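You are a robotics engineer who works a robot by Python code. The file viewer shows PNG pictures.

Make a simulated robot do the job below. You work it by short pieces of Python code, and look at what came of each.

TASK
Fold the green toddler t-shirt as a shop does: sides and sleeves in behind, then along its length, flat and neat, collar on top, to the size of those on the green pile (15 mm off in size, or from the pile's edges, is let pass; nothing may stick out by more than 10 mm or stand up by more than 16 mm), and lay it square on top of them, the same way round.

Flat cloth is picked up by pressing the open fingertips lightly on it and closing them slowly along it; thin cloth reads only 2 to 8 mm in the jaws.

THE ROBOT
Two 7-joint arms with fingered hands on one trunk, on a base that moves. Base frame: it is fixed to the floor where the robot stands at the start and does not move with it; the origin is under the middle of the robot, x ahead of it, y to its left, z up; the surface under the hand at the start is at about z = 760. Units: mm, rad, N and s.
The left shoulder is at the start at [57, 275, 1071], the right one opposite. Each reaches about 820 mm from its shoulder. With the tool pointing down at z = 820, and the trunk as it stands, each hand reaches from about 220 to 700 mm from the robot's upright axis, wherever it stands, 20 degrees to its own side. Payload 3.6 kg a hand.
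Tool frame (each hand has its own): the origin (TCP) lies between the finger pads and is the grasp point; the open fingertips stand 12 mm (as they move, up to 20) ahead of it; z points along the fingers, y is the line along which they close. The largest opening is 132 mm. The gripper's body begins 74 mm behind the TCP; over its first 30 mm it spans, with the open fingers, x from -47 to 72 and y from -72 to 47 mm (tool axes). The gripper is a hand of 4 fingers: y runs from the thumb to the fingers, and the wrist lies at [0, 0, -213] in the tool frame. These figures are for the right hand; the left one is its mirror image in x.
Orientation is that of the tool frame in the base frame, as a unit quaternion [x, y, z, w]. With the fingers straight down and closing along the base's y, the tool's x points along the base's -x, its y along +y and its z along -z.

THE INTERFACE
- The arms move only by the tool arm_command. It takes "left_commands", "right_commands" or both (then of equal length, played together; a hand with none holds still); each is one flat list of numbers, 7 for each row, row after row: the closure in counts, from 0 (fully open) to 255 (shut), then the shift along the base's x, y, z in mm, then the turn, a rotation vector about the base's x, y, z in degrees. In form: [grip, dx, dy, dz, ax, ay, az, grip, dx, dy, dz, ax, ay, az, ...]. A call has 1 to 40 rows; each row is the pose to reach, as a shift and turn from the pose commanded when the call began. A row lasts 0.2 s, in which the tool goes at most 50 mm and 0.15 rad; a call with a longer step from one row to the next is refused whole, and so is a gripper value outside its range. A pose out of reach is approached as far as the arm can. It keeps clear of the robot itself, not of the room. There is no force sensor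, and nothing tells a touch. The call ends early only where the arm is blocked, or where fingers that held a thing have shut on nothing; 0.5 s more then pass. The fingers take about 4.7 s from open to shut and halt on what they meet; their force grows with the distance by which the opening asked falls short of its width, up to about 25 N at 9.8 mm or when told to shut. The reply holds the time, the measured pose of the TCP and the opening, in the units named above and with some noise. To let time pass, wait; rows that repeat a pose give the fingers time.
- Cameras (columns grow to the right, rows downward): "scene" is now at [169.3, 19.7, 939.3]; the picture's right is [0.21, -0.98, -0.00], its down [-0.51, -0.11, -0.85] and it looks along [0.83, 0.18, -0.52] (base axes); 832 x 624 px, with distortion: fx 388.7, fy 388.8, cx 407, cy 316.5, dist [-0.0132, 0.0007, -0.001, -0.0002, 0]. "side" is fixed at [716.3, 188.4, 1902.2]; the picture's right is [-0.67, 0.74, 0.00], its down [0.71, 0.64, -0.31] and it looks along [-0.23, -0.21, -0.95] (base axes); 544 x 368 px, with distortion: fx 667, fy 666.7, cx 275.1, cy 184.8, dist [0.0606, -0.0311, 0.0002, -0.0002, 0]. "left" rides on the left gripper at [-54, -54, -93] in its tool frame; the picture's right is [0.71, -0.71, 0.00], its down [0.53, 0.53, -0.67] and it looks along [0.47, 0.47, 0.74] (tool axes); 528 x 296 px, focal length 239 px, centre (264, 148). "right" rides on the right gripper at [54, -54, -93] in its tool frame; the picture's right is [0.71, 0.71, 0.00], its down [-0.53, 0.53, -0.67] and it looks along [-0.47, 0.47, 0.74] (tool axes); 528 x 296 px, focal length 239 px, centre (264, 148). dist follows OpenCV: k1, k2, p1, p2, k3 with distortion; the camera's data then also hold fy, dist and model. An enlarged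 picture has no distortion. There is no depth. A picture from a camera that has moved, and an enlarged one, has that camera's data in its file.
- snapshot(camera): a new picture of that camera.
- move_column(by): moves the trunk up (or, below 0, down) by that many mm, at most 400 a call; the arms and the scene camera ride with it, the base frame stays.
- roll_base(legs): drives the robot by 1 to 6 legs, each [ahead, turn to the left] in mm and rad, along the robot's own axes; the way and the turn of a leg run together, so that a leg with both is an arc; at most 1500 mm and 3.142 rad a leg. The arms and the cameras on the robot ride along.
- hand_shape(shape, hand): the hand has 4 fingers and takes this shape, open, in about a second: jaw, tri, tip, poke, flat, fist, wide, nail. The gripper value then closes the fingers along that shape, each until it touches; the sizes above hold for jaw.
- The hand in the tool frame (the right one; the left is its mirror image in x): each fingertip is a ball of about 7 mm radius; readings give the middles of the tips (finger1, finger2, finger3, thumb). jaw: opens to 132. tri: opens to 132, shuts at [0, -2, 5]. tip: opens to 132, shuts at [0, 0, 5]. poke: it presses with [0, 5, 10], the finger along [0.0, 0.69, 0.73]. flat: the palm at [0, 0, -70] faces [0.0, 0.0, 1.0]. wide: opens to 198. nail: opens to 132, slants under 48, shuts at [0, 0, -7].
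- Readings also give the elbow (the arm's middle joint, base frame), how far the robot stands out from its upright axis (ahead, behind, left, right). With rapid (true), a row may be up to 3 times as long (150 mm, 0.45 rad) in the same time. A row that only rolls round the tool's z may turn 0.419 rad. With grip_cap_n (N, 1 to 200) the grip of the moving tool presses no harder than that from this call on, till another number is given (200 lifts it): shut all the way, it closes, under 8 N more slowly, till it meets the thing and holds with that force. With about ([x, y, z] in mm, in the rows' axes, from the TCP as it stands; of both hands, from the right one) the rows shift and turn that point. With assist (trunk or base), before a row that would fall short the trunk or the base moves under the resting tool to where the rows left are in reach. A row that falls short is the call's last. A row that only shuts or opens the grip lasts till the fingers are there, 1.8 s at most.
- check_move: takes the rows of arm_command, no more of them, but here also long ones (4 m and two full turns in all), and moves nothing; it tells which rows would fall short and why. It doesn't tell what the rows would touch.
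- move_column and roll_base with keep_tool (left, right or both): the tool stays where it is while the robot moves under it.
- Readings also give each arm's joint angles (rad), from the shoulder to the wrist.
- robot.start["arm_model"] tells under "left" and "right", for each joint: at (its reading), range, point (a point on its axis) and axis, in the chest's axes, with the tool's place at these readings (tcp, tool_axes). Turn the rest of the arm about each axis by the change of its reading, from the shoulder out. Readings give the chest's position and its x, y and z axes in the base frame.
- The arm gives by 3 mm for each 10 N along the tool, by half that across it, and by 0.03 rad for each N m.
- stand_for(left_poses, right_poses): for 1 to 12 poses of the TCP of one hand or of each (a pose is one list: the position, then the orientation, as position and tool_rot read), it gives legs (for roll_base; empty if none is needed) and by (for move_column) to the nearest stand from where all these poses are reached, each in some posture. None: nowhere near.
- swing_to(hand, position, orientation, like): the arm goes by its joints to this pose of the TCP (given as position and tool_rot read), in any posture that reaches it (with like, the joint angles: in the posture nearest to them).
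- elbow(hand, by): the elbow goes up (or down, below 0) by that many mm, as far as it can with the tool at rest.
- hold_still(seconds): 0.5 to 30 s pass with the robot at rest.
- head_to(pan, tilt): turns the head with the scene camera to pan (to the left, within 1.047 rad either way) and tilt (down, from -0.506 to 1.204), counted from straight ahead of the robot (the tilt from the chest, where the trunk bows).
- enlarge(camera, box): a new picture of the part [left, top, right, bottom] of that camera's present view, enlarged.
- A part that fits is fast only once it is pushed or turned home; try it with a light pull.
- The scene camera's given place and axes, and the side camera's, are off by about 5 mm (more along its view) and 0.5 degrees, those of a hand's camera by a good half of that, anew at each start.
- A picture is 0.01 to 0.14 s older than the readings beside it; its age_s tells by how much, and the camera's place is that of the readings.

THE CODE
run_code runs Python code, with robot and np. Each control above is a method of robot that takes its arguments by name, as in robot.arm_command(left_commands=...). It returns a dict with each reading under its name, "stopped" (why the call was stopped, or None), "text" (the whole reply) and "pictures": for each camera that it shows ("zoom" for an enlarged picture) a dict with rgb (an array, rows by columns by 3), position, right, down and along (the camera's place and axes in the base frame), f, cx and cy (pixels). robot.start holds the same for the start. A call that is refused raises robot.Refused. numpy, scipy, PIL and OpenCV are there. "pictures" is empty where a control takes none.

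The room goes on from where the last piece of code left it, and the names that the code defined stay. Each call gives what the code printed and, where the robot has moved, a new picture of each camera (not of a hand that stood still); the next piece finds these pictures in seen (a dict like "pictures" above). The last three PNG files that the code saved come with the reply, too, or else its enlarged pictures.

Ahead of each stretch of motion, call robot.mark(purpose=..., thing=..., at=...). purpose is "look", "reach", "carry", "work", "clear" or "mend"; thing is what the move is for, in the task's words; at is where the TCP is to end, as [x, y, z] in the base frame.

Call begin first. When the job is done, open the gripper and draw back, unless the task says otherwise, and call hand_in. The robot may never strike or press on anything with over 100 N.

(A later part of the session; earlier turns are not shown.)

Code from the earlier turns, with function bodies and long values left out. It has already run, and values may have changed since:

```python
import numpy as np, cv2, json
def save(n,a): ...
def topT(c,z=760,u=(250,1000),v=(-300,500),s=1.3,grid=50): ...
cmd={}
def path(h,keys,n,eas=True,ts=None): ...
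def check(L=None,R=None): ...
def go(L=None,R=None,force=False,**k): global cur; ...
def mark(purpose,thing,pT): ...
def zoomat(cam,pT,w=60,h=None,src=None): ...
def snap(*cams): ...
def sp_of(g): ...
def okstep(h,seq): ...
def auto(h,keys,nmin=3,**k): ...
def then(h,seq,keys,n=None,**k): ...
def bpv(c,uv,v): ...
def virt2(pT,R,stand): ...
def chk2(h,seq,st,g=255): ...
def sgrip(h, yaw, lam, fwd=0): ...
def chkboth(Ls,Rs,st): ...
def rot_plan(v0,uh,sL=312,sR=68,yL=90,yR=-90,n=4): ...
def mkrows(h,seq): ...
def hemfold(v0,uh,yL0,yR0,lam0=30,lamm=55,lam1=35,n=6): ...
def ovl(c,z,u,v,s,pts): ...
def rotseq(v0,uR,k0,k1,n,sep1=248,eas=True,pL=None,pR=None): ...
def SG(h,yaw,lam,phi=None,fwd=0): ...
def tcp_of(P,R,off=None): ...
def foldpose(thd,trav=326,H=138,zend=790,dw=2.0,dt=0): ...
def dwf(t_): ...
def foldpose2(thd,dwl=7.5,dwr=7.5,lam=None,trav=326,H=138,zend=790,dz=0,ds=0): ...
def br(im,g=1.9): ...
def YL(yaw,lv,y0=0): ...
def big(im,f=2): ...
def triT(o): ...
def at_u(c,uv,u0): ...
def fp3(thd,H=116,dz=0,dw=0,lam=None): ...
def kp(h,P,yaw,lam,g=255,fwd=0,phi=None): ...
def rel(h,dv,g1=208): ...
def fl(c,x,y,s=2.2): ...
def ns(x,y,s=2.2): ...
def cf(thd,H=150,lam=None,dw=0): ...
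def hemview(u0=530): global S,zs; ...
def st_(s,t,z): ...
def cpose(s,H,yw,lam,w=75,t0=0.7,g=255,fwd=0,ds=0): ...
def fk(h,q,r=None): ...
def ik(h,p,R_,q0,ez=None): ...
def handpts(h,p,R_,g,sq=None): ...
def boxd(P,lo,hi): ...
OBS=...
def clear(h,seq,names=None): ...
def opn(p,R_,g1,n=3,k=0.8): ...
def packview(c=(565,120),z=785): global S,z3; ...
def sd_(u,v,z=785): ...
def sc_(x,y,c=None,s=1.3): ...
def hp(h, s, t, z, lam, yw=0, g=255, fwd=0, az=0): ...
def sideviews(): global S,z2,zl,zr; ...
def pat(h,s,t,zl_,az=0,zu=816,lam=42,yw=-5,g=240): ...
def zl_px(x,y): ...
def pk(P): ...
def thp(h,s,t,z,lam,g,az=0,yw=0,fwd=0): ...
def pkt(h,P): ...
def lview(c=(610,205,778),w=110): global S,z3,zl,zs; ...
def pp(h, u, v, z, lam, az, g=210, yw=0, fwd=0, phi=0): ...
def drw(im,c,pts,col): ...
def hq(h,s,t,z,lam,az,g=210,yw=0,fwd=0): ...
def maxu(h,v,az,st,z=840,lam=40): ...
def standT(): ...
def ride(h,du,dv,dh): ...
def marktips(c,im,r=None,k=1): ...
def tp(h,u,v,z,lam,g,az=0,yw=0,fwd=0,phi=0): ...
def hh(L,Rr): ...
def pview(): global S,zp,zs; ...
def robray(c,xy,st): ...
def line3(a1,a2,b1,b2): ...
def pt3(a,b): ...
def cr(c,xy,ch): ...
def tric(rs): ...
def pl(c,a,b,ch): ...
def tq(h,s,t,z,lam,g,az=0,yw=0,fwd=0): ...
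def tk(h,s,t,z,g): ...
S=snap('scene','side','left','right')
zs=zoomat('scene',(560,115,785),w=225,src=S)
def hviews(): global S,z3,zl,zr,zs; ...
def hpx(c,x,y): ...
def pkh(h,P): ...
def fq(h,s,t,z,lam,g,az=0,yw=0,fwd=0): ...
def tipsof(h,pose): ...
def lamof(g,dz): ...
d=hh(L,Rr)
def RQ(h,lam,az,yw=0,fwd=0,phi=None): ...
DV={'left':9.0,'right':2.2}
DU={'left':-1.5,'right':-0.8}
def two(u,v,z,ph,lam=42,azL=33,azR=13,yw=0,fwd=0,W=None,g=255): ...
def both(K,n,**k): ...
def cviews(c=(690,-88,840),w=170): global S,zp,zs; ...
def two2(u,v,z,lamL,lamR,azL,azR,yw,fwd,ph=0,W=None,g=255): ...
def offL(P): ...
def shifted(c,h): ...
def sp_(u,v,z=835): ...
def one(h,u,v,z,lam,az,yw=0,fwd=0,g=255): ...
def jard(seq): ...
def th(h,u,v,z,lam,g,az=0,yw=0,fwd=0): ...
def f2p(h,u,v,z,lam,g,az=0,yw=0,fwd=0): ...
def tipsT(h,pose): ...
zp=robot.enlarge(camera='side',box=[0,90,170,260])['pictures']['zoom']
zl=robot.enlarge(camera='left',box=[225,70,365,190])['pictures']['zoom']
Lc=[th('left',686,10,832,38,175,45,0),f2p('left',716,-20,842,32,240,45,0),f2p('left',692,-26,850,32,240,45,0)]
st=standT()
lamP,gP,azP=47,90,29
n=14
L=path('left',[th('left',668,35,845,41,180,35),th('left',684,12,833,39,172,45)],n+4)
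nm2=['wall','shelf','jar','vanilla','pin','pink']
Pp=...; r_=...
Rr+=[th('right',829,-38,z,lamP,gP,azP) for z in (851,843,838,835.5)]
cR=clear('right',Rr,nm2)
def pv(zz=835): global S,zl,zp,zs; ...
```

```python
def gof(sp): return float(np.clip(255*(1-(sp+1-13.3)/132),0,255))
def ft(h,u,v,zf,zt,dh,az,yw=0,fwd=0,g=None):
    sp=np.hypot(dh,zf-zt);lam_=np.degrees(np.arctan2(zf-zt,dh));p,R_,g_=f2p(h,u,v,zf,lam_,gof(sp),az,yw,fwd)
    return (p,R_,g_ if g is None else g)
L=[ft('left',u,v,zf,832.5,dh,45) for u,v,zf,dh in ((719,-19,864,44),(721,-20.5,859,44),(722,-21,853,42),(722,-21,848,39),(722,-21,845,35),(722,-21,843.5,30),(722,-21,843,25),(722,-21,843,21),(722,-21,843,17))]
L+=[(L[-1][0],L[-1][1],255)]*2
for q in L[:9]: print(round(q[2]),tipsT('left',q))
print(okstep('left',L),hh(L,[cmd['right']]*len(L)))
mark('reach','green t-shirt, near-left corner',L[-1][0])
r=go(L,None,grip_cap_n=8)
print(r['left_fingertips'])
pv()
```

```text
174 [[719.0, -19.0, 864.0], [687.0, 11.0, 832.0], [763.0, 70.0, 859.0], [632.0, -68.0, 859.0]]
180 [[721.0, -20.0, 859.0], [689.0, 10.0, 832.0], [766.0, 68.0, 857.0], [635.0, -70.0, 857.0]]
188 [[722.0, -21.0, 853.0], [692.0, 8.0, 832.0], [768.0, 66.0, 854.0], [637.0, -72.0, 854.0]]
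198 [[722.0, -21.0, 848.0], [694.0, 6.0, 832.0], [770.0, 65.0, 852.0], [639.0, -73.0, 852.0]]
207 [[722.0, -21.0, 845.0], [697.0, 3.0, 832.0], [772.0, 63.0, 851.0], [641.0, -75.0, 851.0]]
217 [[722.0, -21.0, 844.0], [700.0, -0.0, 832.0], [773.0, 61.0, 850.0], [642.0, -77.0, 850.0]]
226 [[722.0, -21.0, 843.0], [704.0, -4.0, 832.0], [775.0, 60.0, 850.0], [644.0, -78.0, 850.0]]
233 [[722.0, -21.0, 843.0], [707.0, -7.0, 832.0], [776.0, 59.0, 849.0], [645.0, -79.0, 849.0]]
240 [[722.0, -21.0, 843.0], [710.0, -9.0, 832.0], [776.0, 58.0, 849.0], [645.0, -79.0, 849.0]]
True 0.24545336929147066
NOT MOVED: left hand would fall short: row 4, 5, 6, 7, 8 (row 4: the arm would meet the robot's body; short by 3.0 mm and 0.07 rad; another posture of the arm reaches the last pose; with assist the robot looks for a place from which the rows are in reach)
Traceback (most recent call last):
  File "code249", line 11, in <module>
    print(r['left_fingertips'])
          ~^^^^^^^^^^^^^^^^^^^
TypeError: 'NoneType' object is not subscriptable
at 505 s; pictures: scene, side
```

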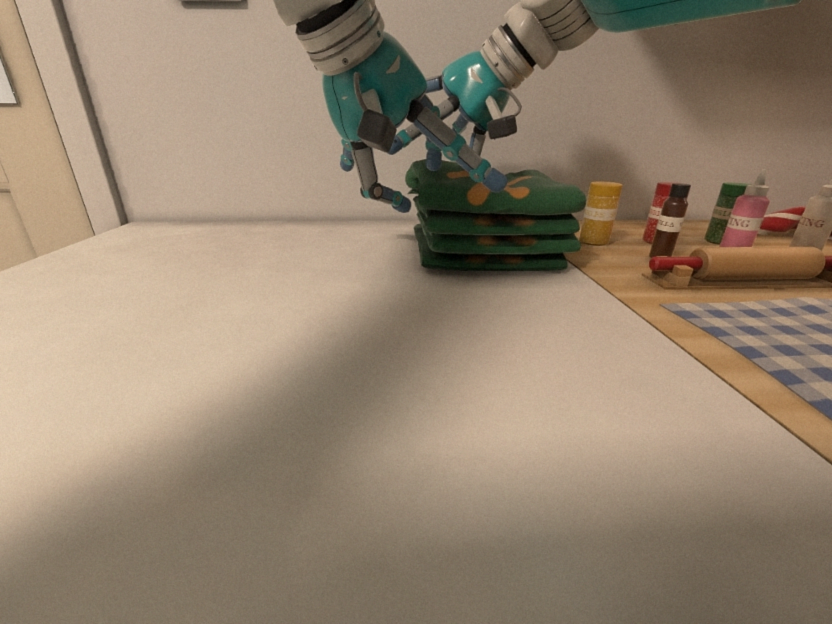

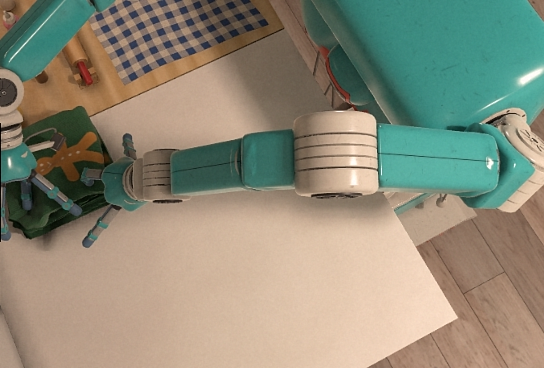

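```python
L=[]
for k,dh in zip(np.linspace(0.3,1,8),(41,37,33,29,25,22,19,16.5)):
    lam_=np.radians(38-2*k);L.append(ft('left',717+3.5*k,-18-2*k,832.5+dh*np.tan(lam_),832.5,dh,43))
L+=[(L[-1][0],L[-1][1],255)]*2
for q in L[:8:2]: print(round(q[2]),tipsT('left',q))
d=hh(L,[cmd['right']]*len(L));print(okstep('left',L),d);assert d>8
mark('reach','green t-shirt, near-left corner',L[-1][0])
r=go(L,None,grip_cap_n=8)
print(r['left_fingertips'])
pv()
```

```text
179 [[718.0, -19.0, 864.0], [689.0, 11.0, 832.0], [766.0, 68.0, 859.0], [630.0, -65.0, 859.0]]
199 [[719.0, -19.0, 857.0], [696.0, 5.0, 832.0], [769.0, 65.0, 855.0], [634.0, -68.0, 855.0]]
219 [[719.0, -19.0, 851.0], [702.0, -2.0, 832.0], [773.0, 62.0, 852.0], [637.0, -72.0, 852.0]]
233 [[720.0, -20.0, 846.0], [707.0, -6.0, 832.0], [776.0, 59.0, 850.0], [640.0, -74.0, 850.0]]
True 2.616965976527765
Traceback (most recent call last):
  File "code250", line 6, in <module>
    d=hh(L,[cmd['right']]*len(L));print(okstep('left',L),d);assert d>8
                                                                   ^^^
AssertionError
at 505 s; pictures: none, as the robot has not moved
```

```python
def tru(h,seq): return [(p+[DU[h],DV[h],0],R_,g) for p,R_,g in seq]
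def hht(L,Rr): return hh(tru('left',L),tru('right',Rr))
for azc in (45,50,55):
    L=[]
    for k,dh in zip(np.linspace(0.3,1,8),(41,37,33,29,25,22,19,16.5)):
        lam_=np.radians(39-1*k);L.append(ft('left',717+4*k,-17.5-1*k,832.5+dh*np.tan(lam_),832.5,dh,45+(azc-45)*min(1,k*1.6)))
    L+=[(L[-1][0],L[-1][1],255)]*2
    pe=L[-1];Lp=[(pe[0]+np.array([-24,-6,6])*k,pe[1],255) for k in (0.3,0.7,1)]
    d=hht(L+Lp,[cmd['right']]*13);t=check(L+Lp);print(azc,d,hh(L,[cmd['right']]*10),t[:150])
    if d>12 and t.startswith('every'): break
print(tipsT('left',L[7]))
if d>12 and t.startswith('every'):
    mark('reach','green t-shirt, near-left corner',L[-1][0])
    r=go(L,None,grip_cap_n=8)
    print(r['left_fingertips'])
    pv()
```

```text
45 11.746858177822542 6.023553426077606 every row is in reach
50 15.628719931790851 10.092339774221475 every row is in reach
[[721.0, -18.0, 845.0], [708.0, -8.0, 832.0], [767.0, 66.0, 849.0], [649.0, -83.0, 849.0]]
stopped: None t 509.3
left tcp [713.74 -20.4  842.8 ] err [ 0.11  0.05 -0.09] rot err 0.002 gap 14.4 
   f2 [717.69 -23.54 844.95] th [709.71 -16.3  835.81] tool [0.0, 5.3, 1.4] [0.7, -8.8, 2.0] 
   q [2.412, 0.192, -2.508, 1.422, 0.0, 0.143, 2.923] elbow [ 424.07  191.19 1192.  ]
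[[-76.1, 0.4, 4.2], [0.0, 5.3, 1.4], [81.6, -0.8, 2.2], [0.7, -8.8, 2.0]]
at 509 s; pictures: scene, left, side, c.png, b.png, a.png
```

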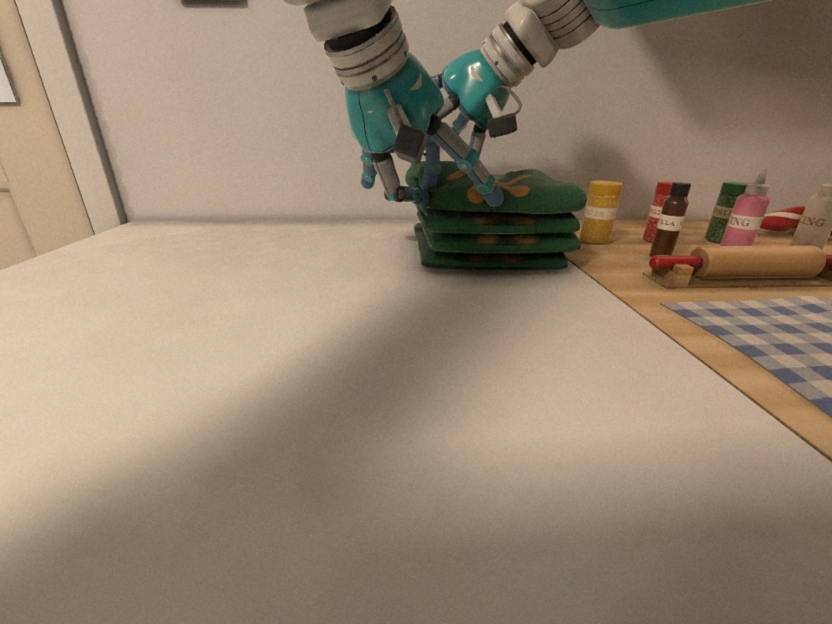

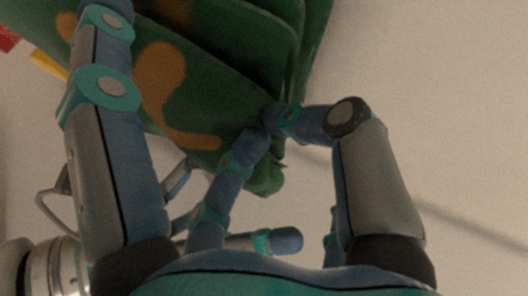

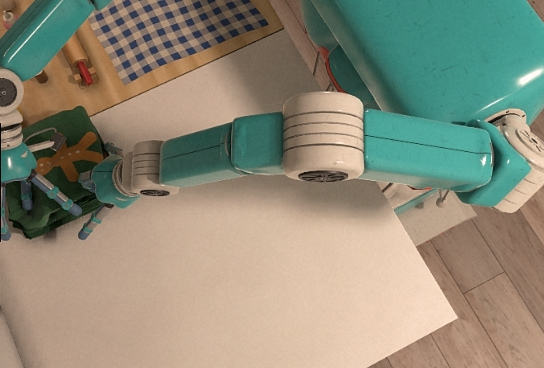

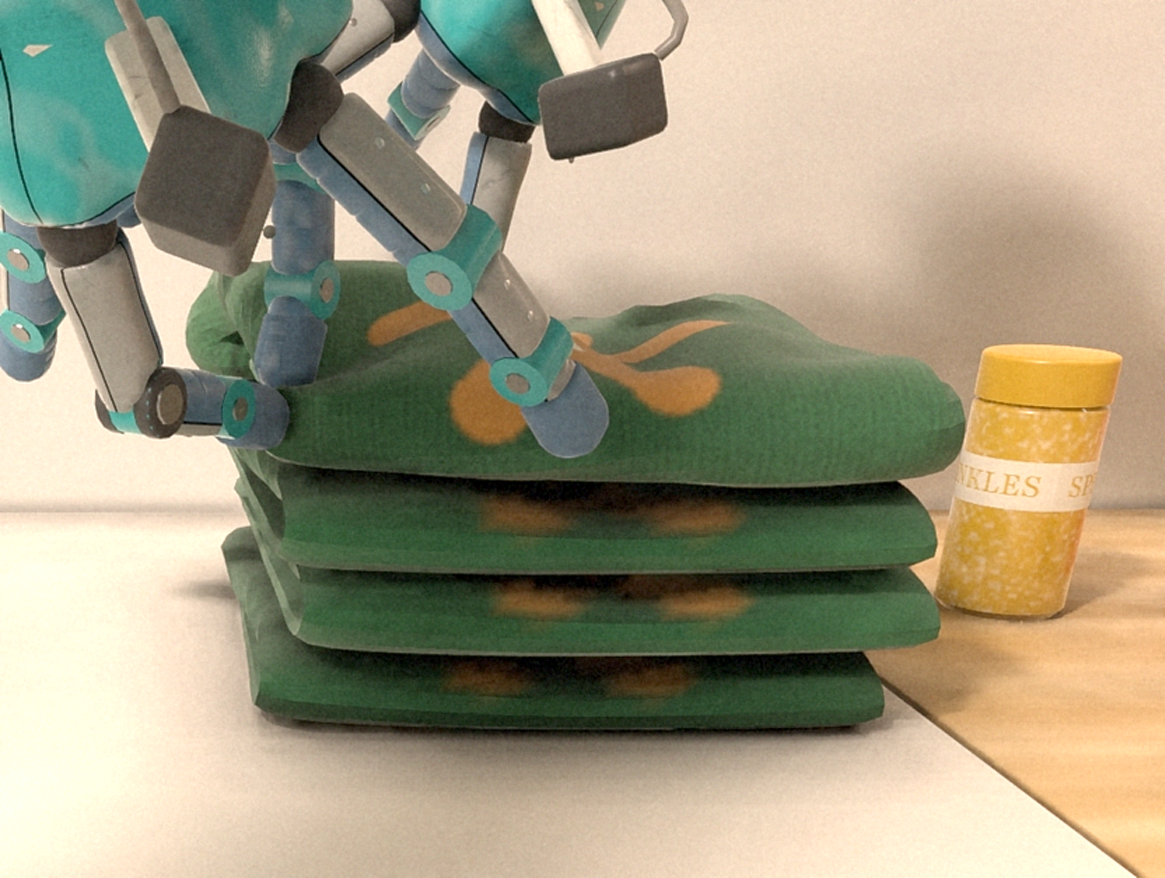

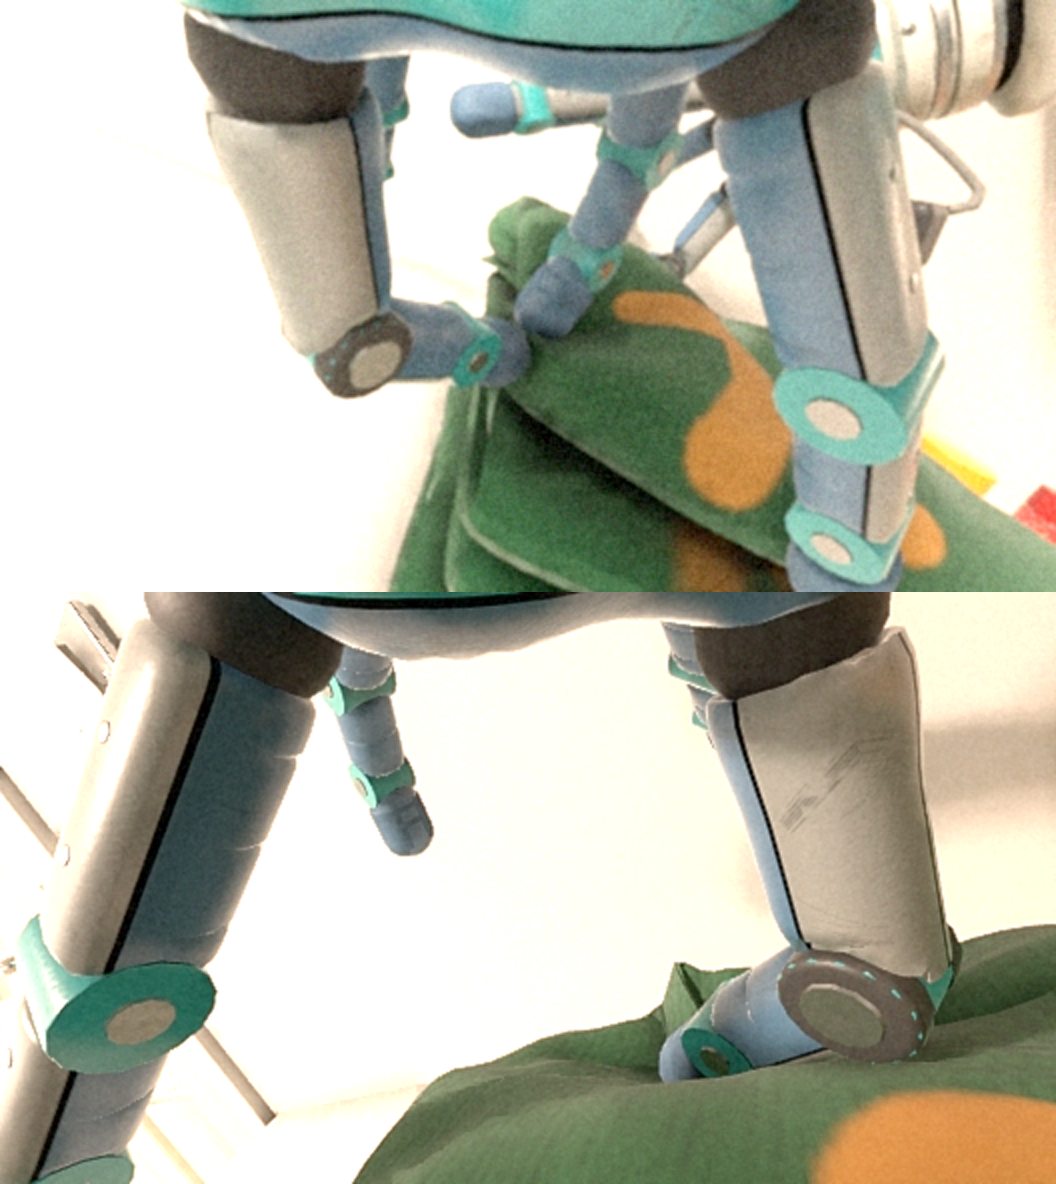

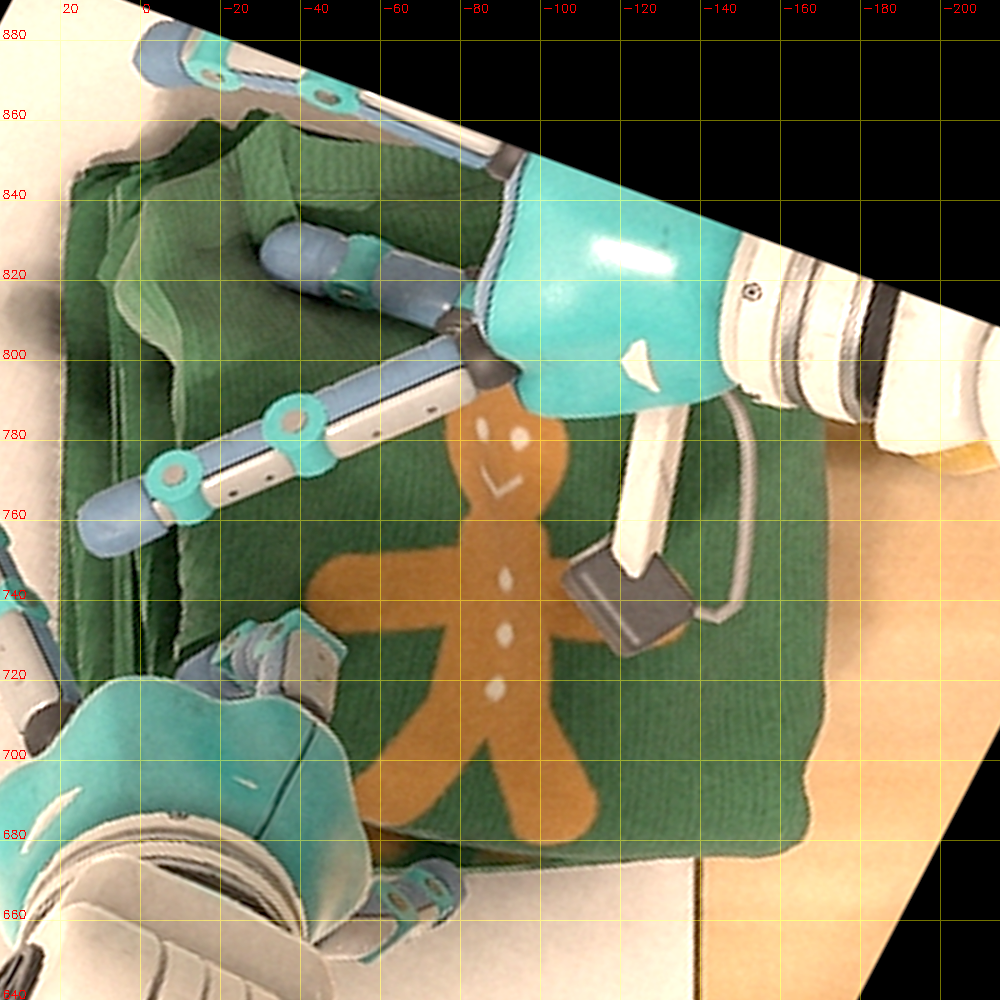

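```python
pe=cmd['left'];L=[(pe[0]+np.array(d_),pe[1],255) for d_ in ((-2,0,1),(-7,-1,2),(-14,-2,2),(-21,-3,2),(-26,-4,1))]
mark('work','green t-shirt, near-left corner',L[-1][0])
r=go(L,None)
print(r['left_fingertips'])
pv()
```

```text
stopped: None t 510.8
left tcp [688.15 -24.38 843.7 ] err [ 0.51  0.06 -0.19] rot err 0.002 gap 14.4 
   f2 [692.09 -27.52 845.85] th [684.11 -20.28 836.71] tool [0.0, 5.3, 1.4] [0.7, -8.8, 2.0] 
   q [2.475, 0.183, -2.503, 1.531, 0.028, 0.08, 2.939] elbow [ 410.52  184.29 1207.  ]
[[-76.1, 0.4, 4.2], [0.0, 5.3, 1.4], [81.6, -0.8, 2.2], [0.7, -8.8, 2.0]]
at 512 s; pictures: scene, left, side, c.png, b.png, a.png
```

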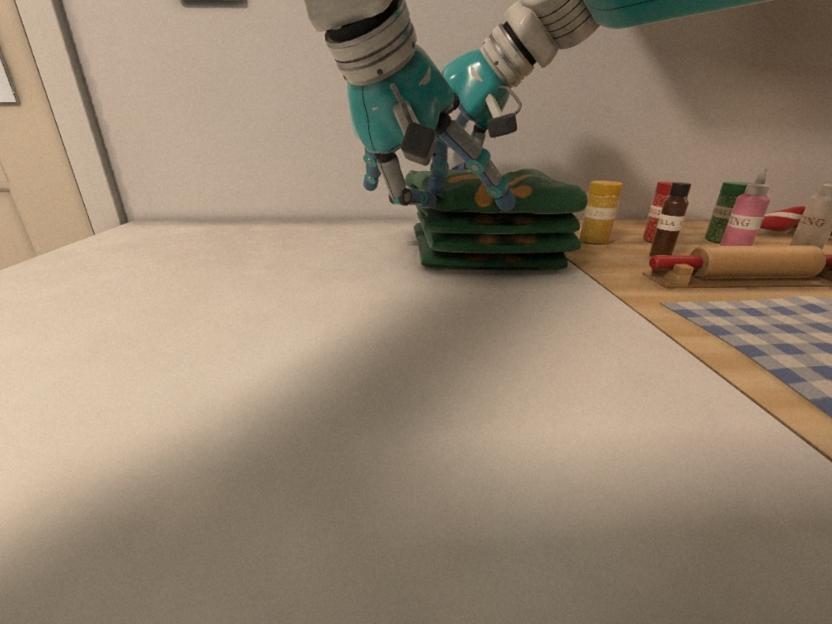

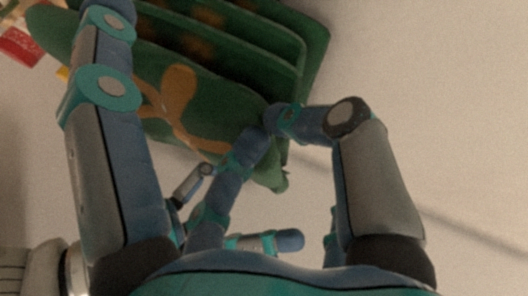

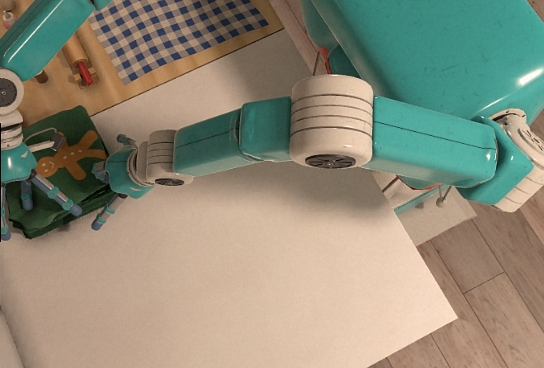

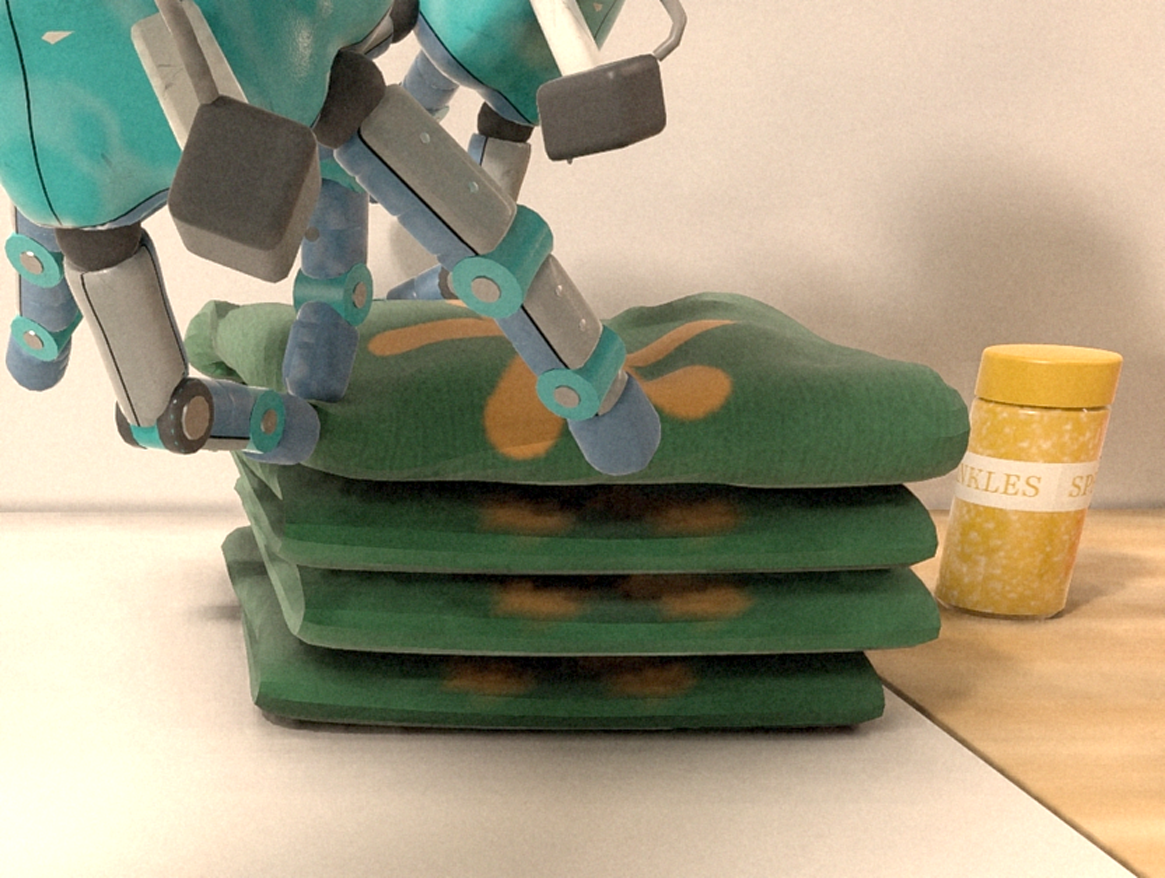

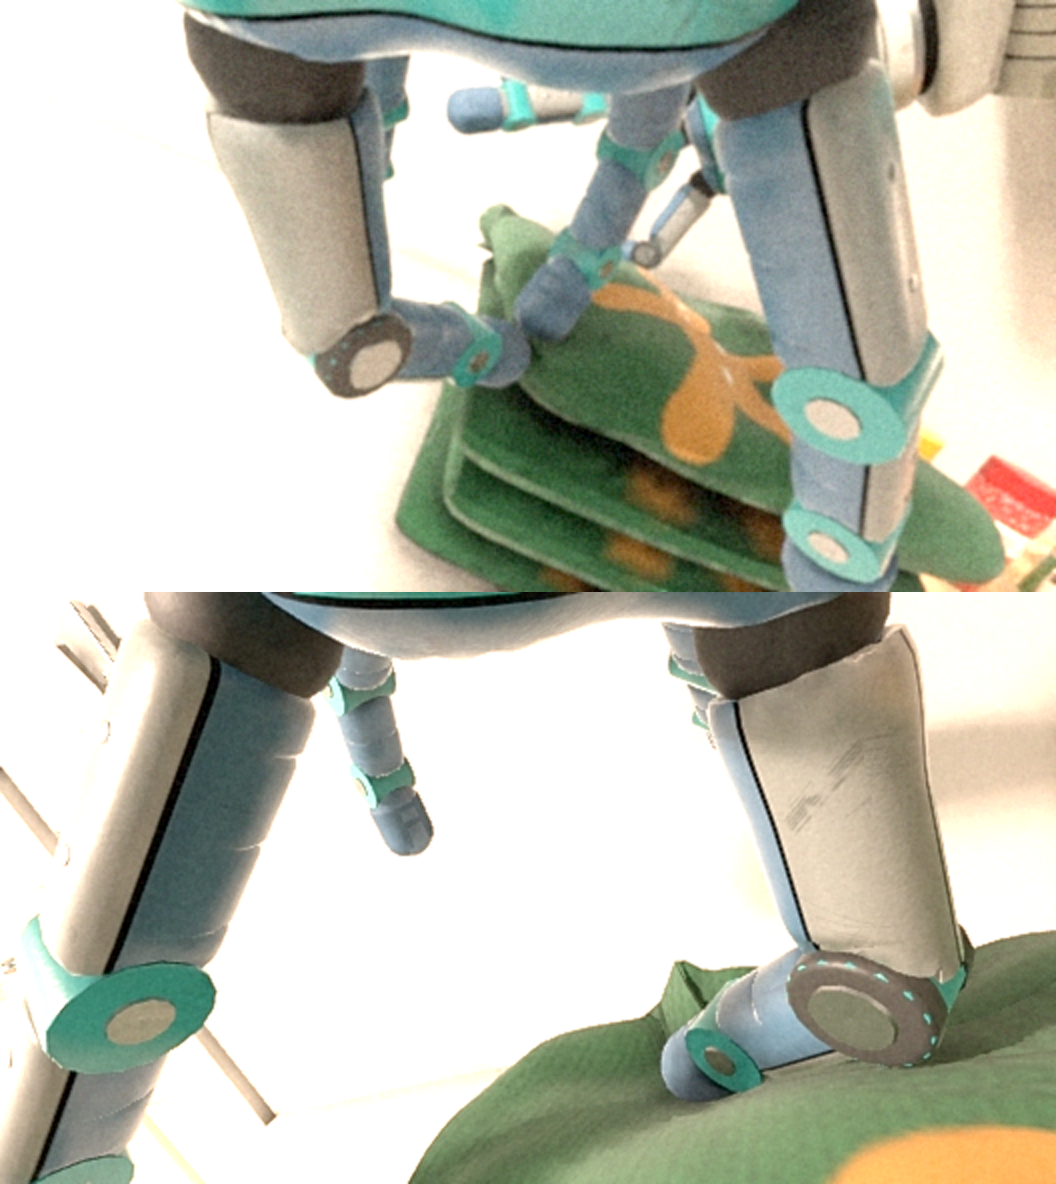

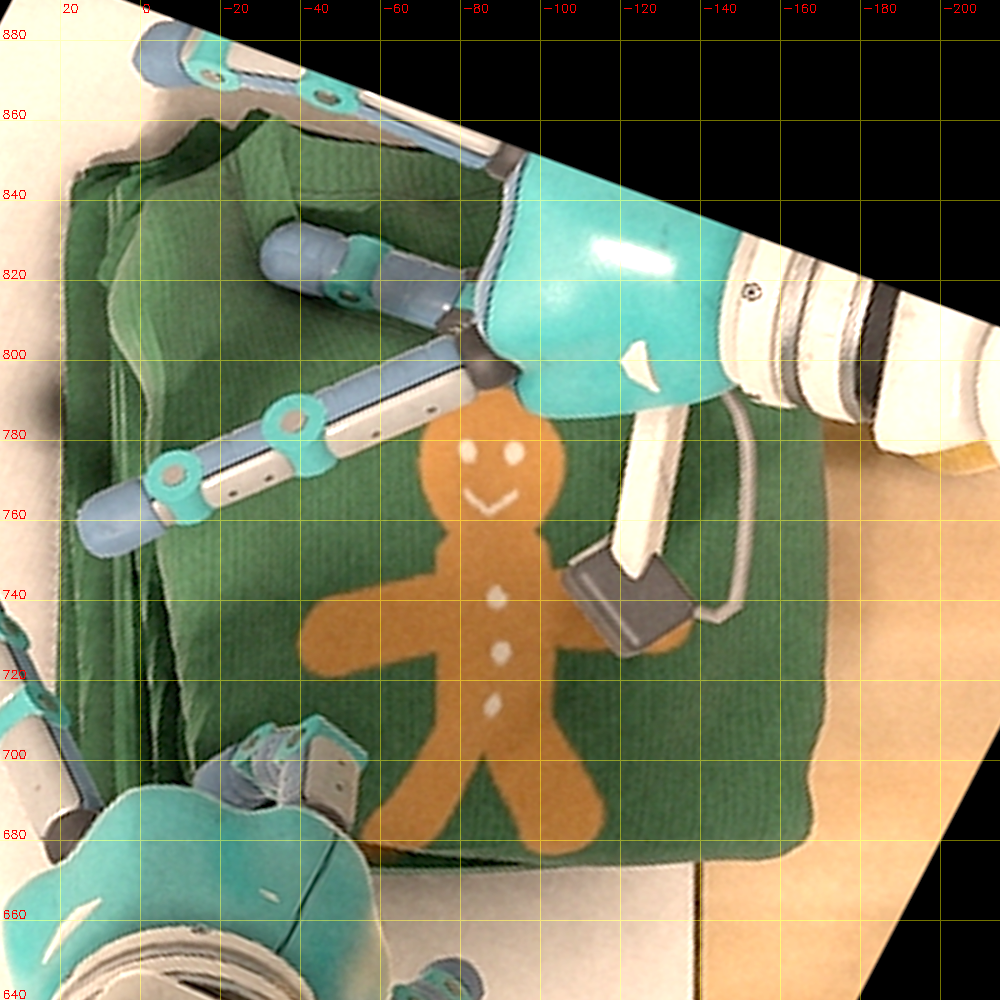

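```python
pe=cmd['left'];L=[(pe[0]+np.array(d_),pe[1],g) for d_,g in (((-3,0,-0.5),255),((-6,0,-1.5),255),((-6,0,-1),225),((-8,2,1),214),((-12,6,4),206))]
L=then('left',L,[th('left',655,12,840,39,206,48),th('left',650,60,858,42,206,25)],n=7)
Rr=[cmd['right']]*6
Rr=then('right',Rr,[th('right',829,-38,852,lamP,gP,azP),th('right',818,-62,870,48,105,azP),th('right',765,-135,872,46,170,20),th('right',745,-185,872,43,215,15)],n=12)
L+=[L[-1]]*(len(Rr)-len(L))
d=hht(L,Rr);cR=clear('right',Rr,nm2);print(d,cR,clear('left',L,['pile0','pile1','pile2']));assert d>8 and min(v[0] for v in cR.values())>10
mark('clear','green t-shirt',L[-1][0])
r=go(L,Rr)
pv(840)
```

```text
29.864787132589196 {'wall': (13.0, 6), 'shelf': (17.9, 9), 'vanilla': (36.1, 17)} {'pile1': (22.9, 2), 'pile2': (-0.1, 2)}
stopped: None t 516.0
left tcp [656.27  41.99 874.4 ] err [0.01 0.52 0.08] rot err 0.006 gap 26.9 
   f2 [665.03  25.13 883.92] th [651.15  51.36 857.84] tool [0.2, 20.5, 5.6] [-0.3, -19.0, 5.2] 
   q [2.314, 0.681, -2.283, 1.742, -0.047, 0.183, 2.255] elbow [ 434.39  339.79 1207.9 ]
right tcp [ 748.08 -177.72  886.5 ] err [ 0.26  1.06 -0.41] rot err 0.007 gap 22.6 
   f2 [ 751.78 -164.36  895.26] th [ 746.29 -186.69  872.42] tool [-0.4, 16.1, 3.1] [-0.4, -16.3, 4.0] 
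   q [1.485, 1.044, -1.194, 1.215, 2.21, -1.122, -0.958] elbow [ 445.63 -431.57 1031.  ]
at 516 s; pictures: scene, right, left, side, c.png, b.png, a.png
```

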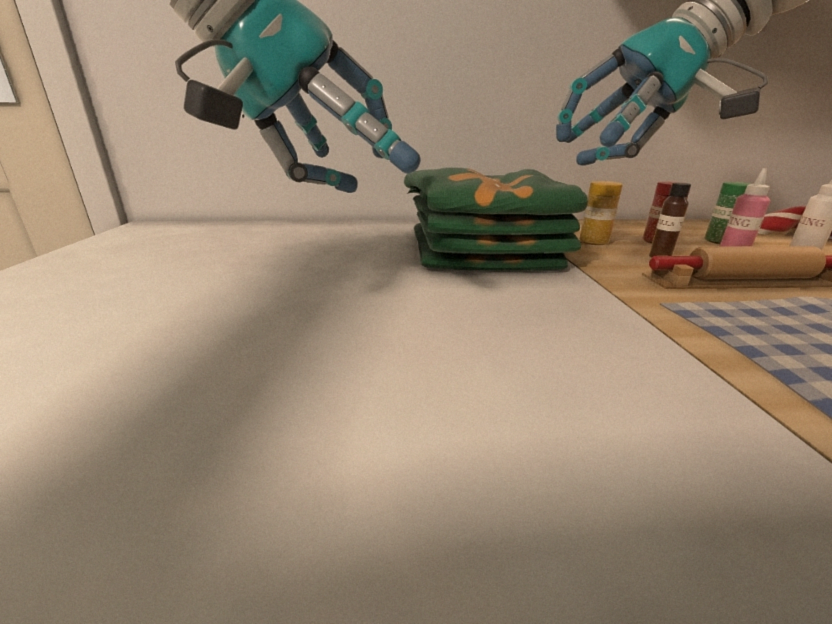

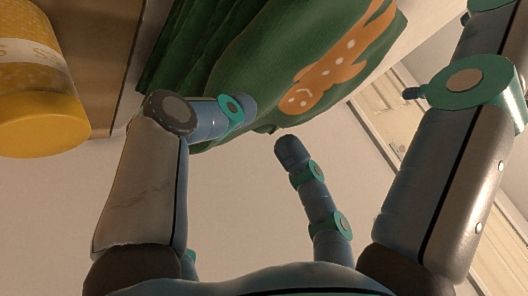

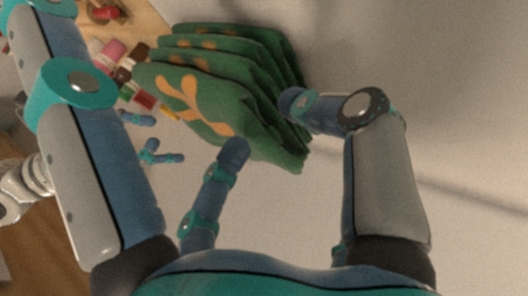

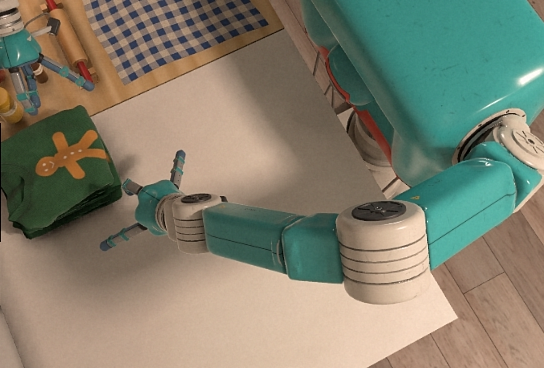

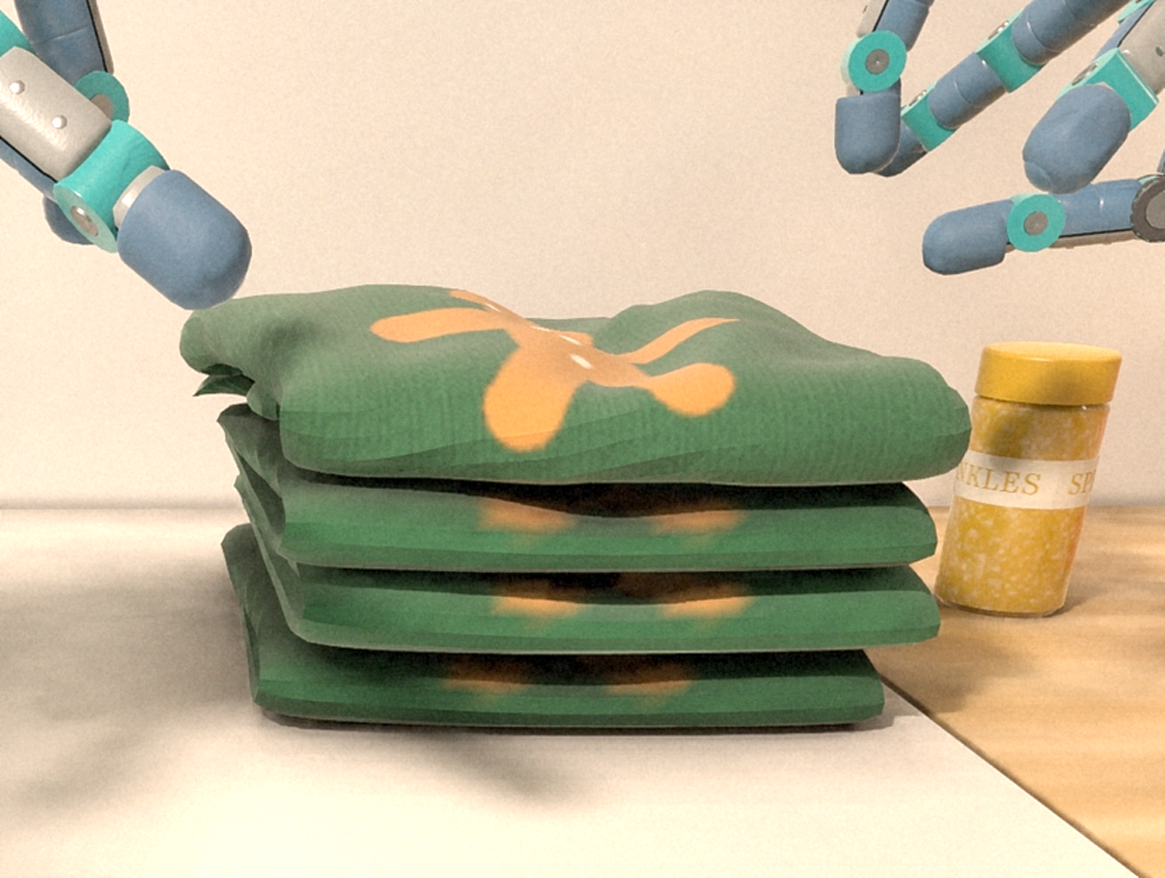

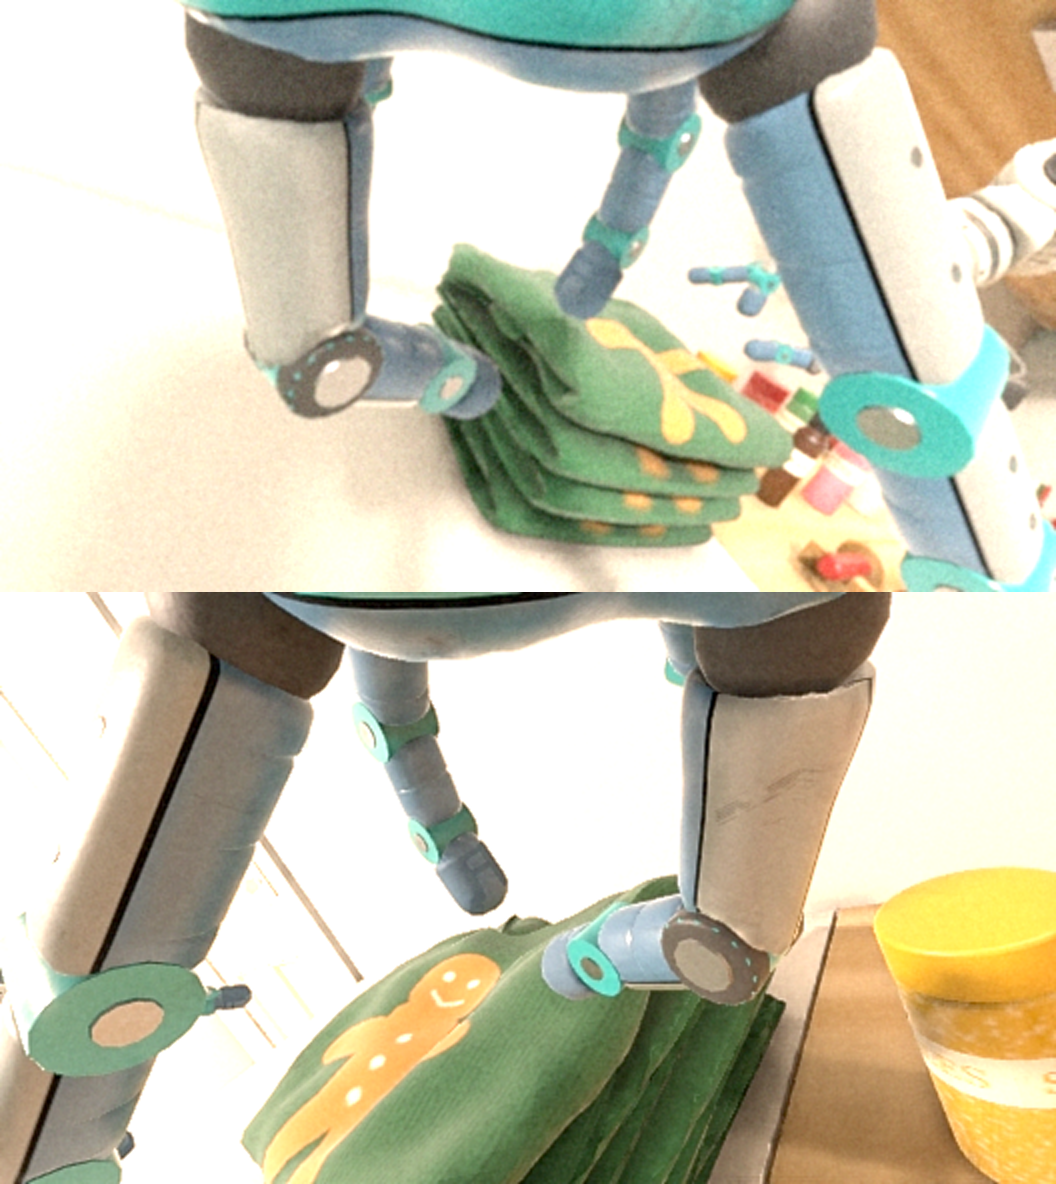

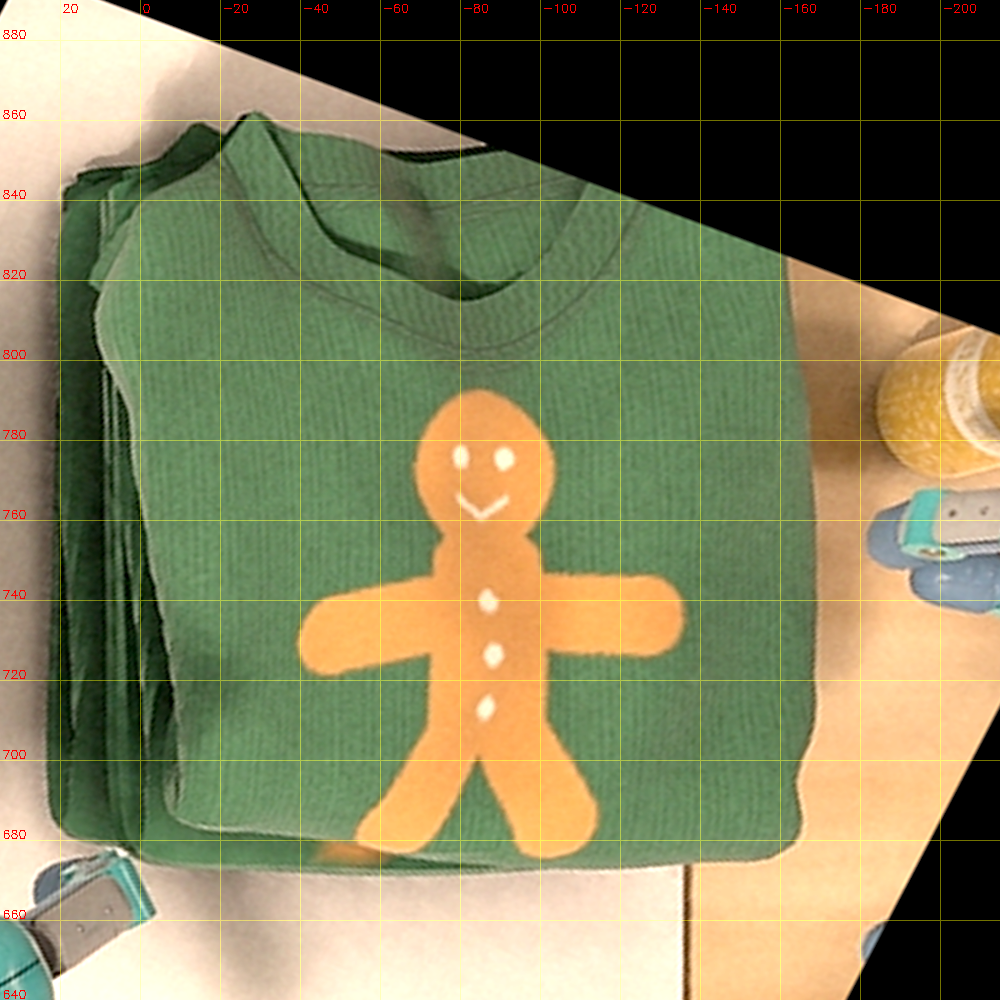

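```python
def patT(h,u,v,zl_,az,yw=-12,lam=41,g=228,zu=868,hold=2):
    return [th(h,u,v,z_,lam,g,az,yw) for z_ in [856,846,839]+[zl_]*hold+[848,zu]]
for name,(uL,vL_,aL_),(uR,vR_,aR_) in [('a',(765,-48,22),(815,-128,14)),('b',(800,-48,27),(760,-130,8))]:
    PL=patT('left',uL,vL_,837,aL_);PR=patT('right',uR,vR_,835,aR_)
    print(name,hht(PL,PR),jard(PR),clear('right',PR,nm2),tipsT('left',PL[3]),tipsT('right',PR[3]))
    L=auto('left',[th('left',720,10,875,41,220,24,-8),th('left',uL,vL_,870,41,228,aL_,-12)],nmin=8);Rr=path('right',[th('right',uR,vR_,870,41,228,aR_,-12)],len(L))
    print(hht(L,Rr),clear('right',Rr,nm2),check(L+PL,Rr+PR)[:300])
zl=robot.enlarge(camera='left',box=[225,70,335,190])['pictures']['zoom']
save('a.png',big(br(np.ascontiguousarray(zl['rgb'][::-1,::-1]),2.8),2.4))
zs2=zoomat('scene',(800,-15,835),w=40,src=S);save('c.png',big(br(zs2['rgb'],2.2),1.3))
zq=robot.enlarge(camera='side',box=[0,180,90,245])['pictures']['zoom']
save('b.png',br(topT(zq,825,u=(750,890),v=(-90,40),s=7,grid=10),2.4))
```

```text
a 21.703032485790725 (31.3, 25) {'wall': (31.7, 0), 'shelf': (26.0, 6), 'jar': (28.1, 4)} [[778.0, -64.0, 854.0], [765.0, -48.0, 837.0], [847.0, 3.0, 842.0], [689.0, -99.0, 868.0]] [[825.0, -110.0, 852.0], [815.0, -128.0, 835.0], [730.0, -93.0, 866.0], [905.0, -162.0, 840.0]]
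21.703032485790725 {'wall': (31.7, 7), 'shelf': (24.0, 5), 'jar': (26.5, 3), 'vanilla': (39.5, 0)} every row is in reach
b 27.18622565510627 (41.6, 52) {'shelf': (26.0, 6), 'jar': (36.2, 3)} [[814.0, -62.0, 854.0], [800.0, -48.0, 837.0], [878.0, 10.0, 842.0], [728.0, -105.0, 868.0]] [[768.0, -111.0, 852.0], [760.0, -130.0, 835.0], [672.0, -104.0, 866.0], [853.0, -154.0, 840.0]]
27.212286944238826 {'shelf': (23.8, 3), 'vanilla': (39.3, 0)} left hand would fall short: row 8, 9, 10, 11, 12, 13, 14, 15 (row 8: the arm would meet the robot's body; short by 11.0 mm and 0.017 rad; the last pose is in reach with the trunk moved by -50.0 mm; with assist the robot looks for a place from which the rows are in reach)
at 516 s; pictures: scene, side, a.png, c.png, b.png
```

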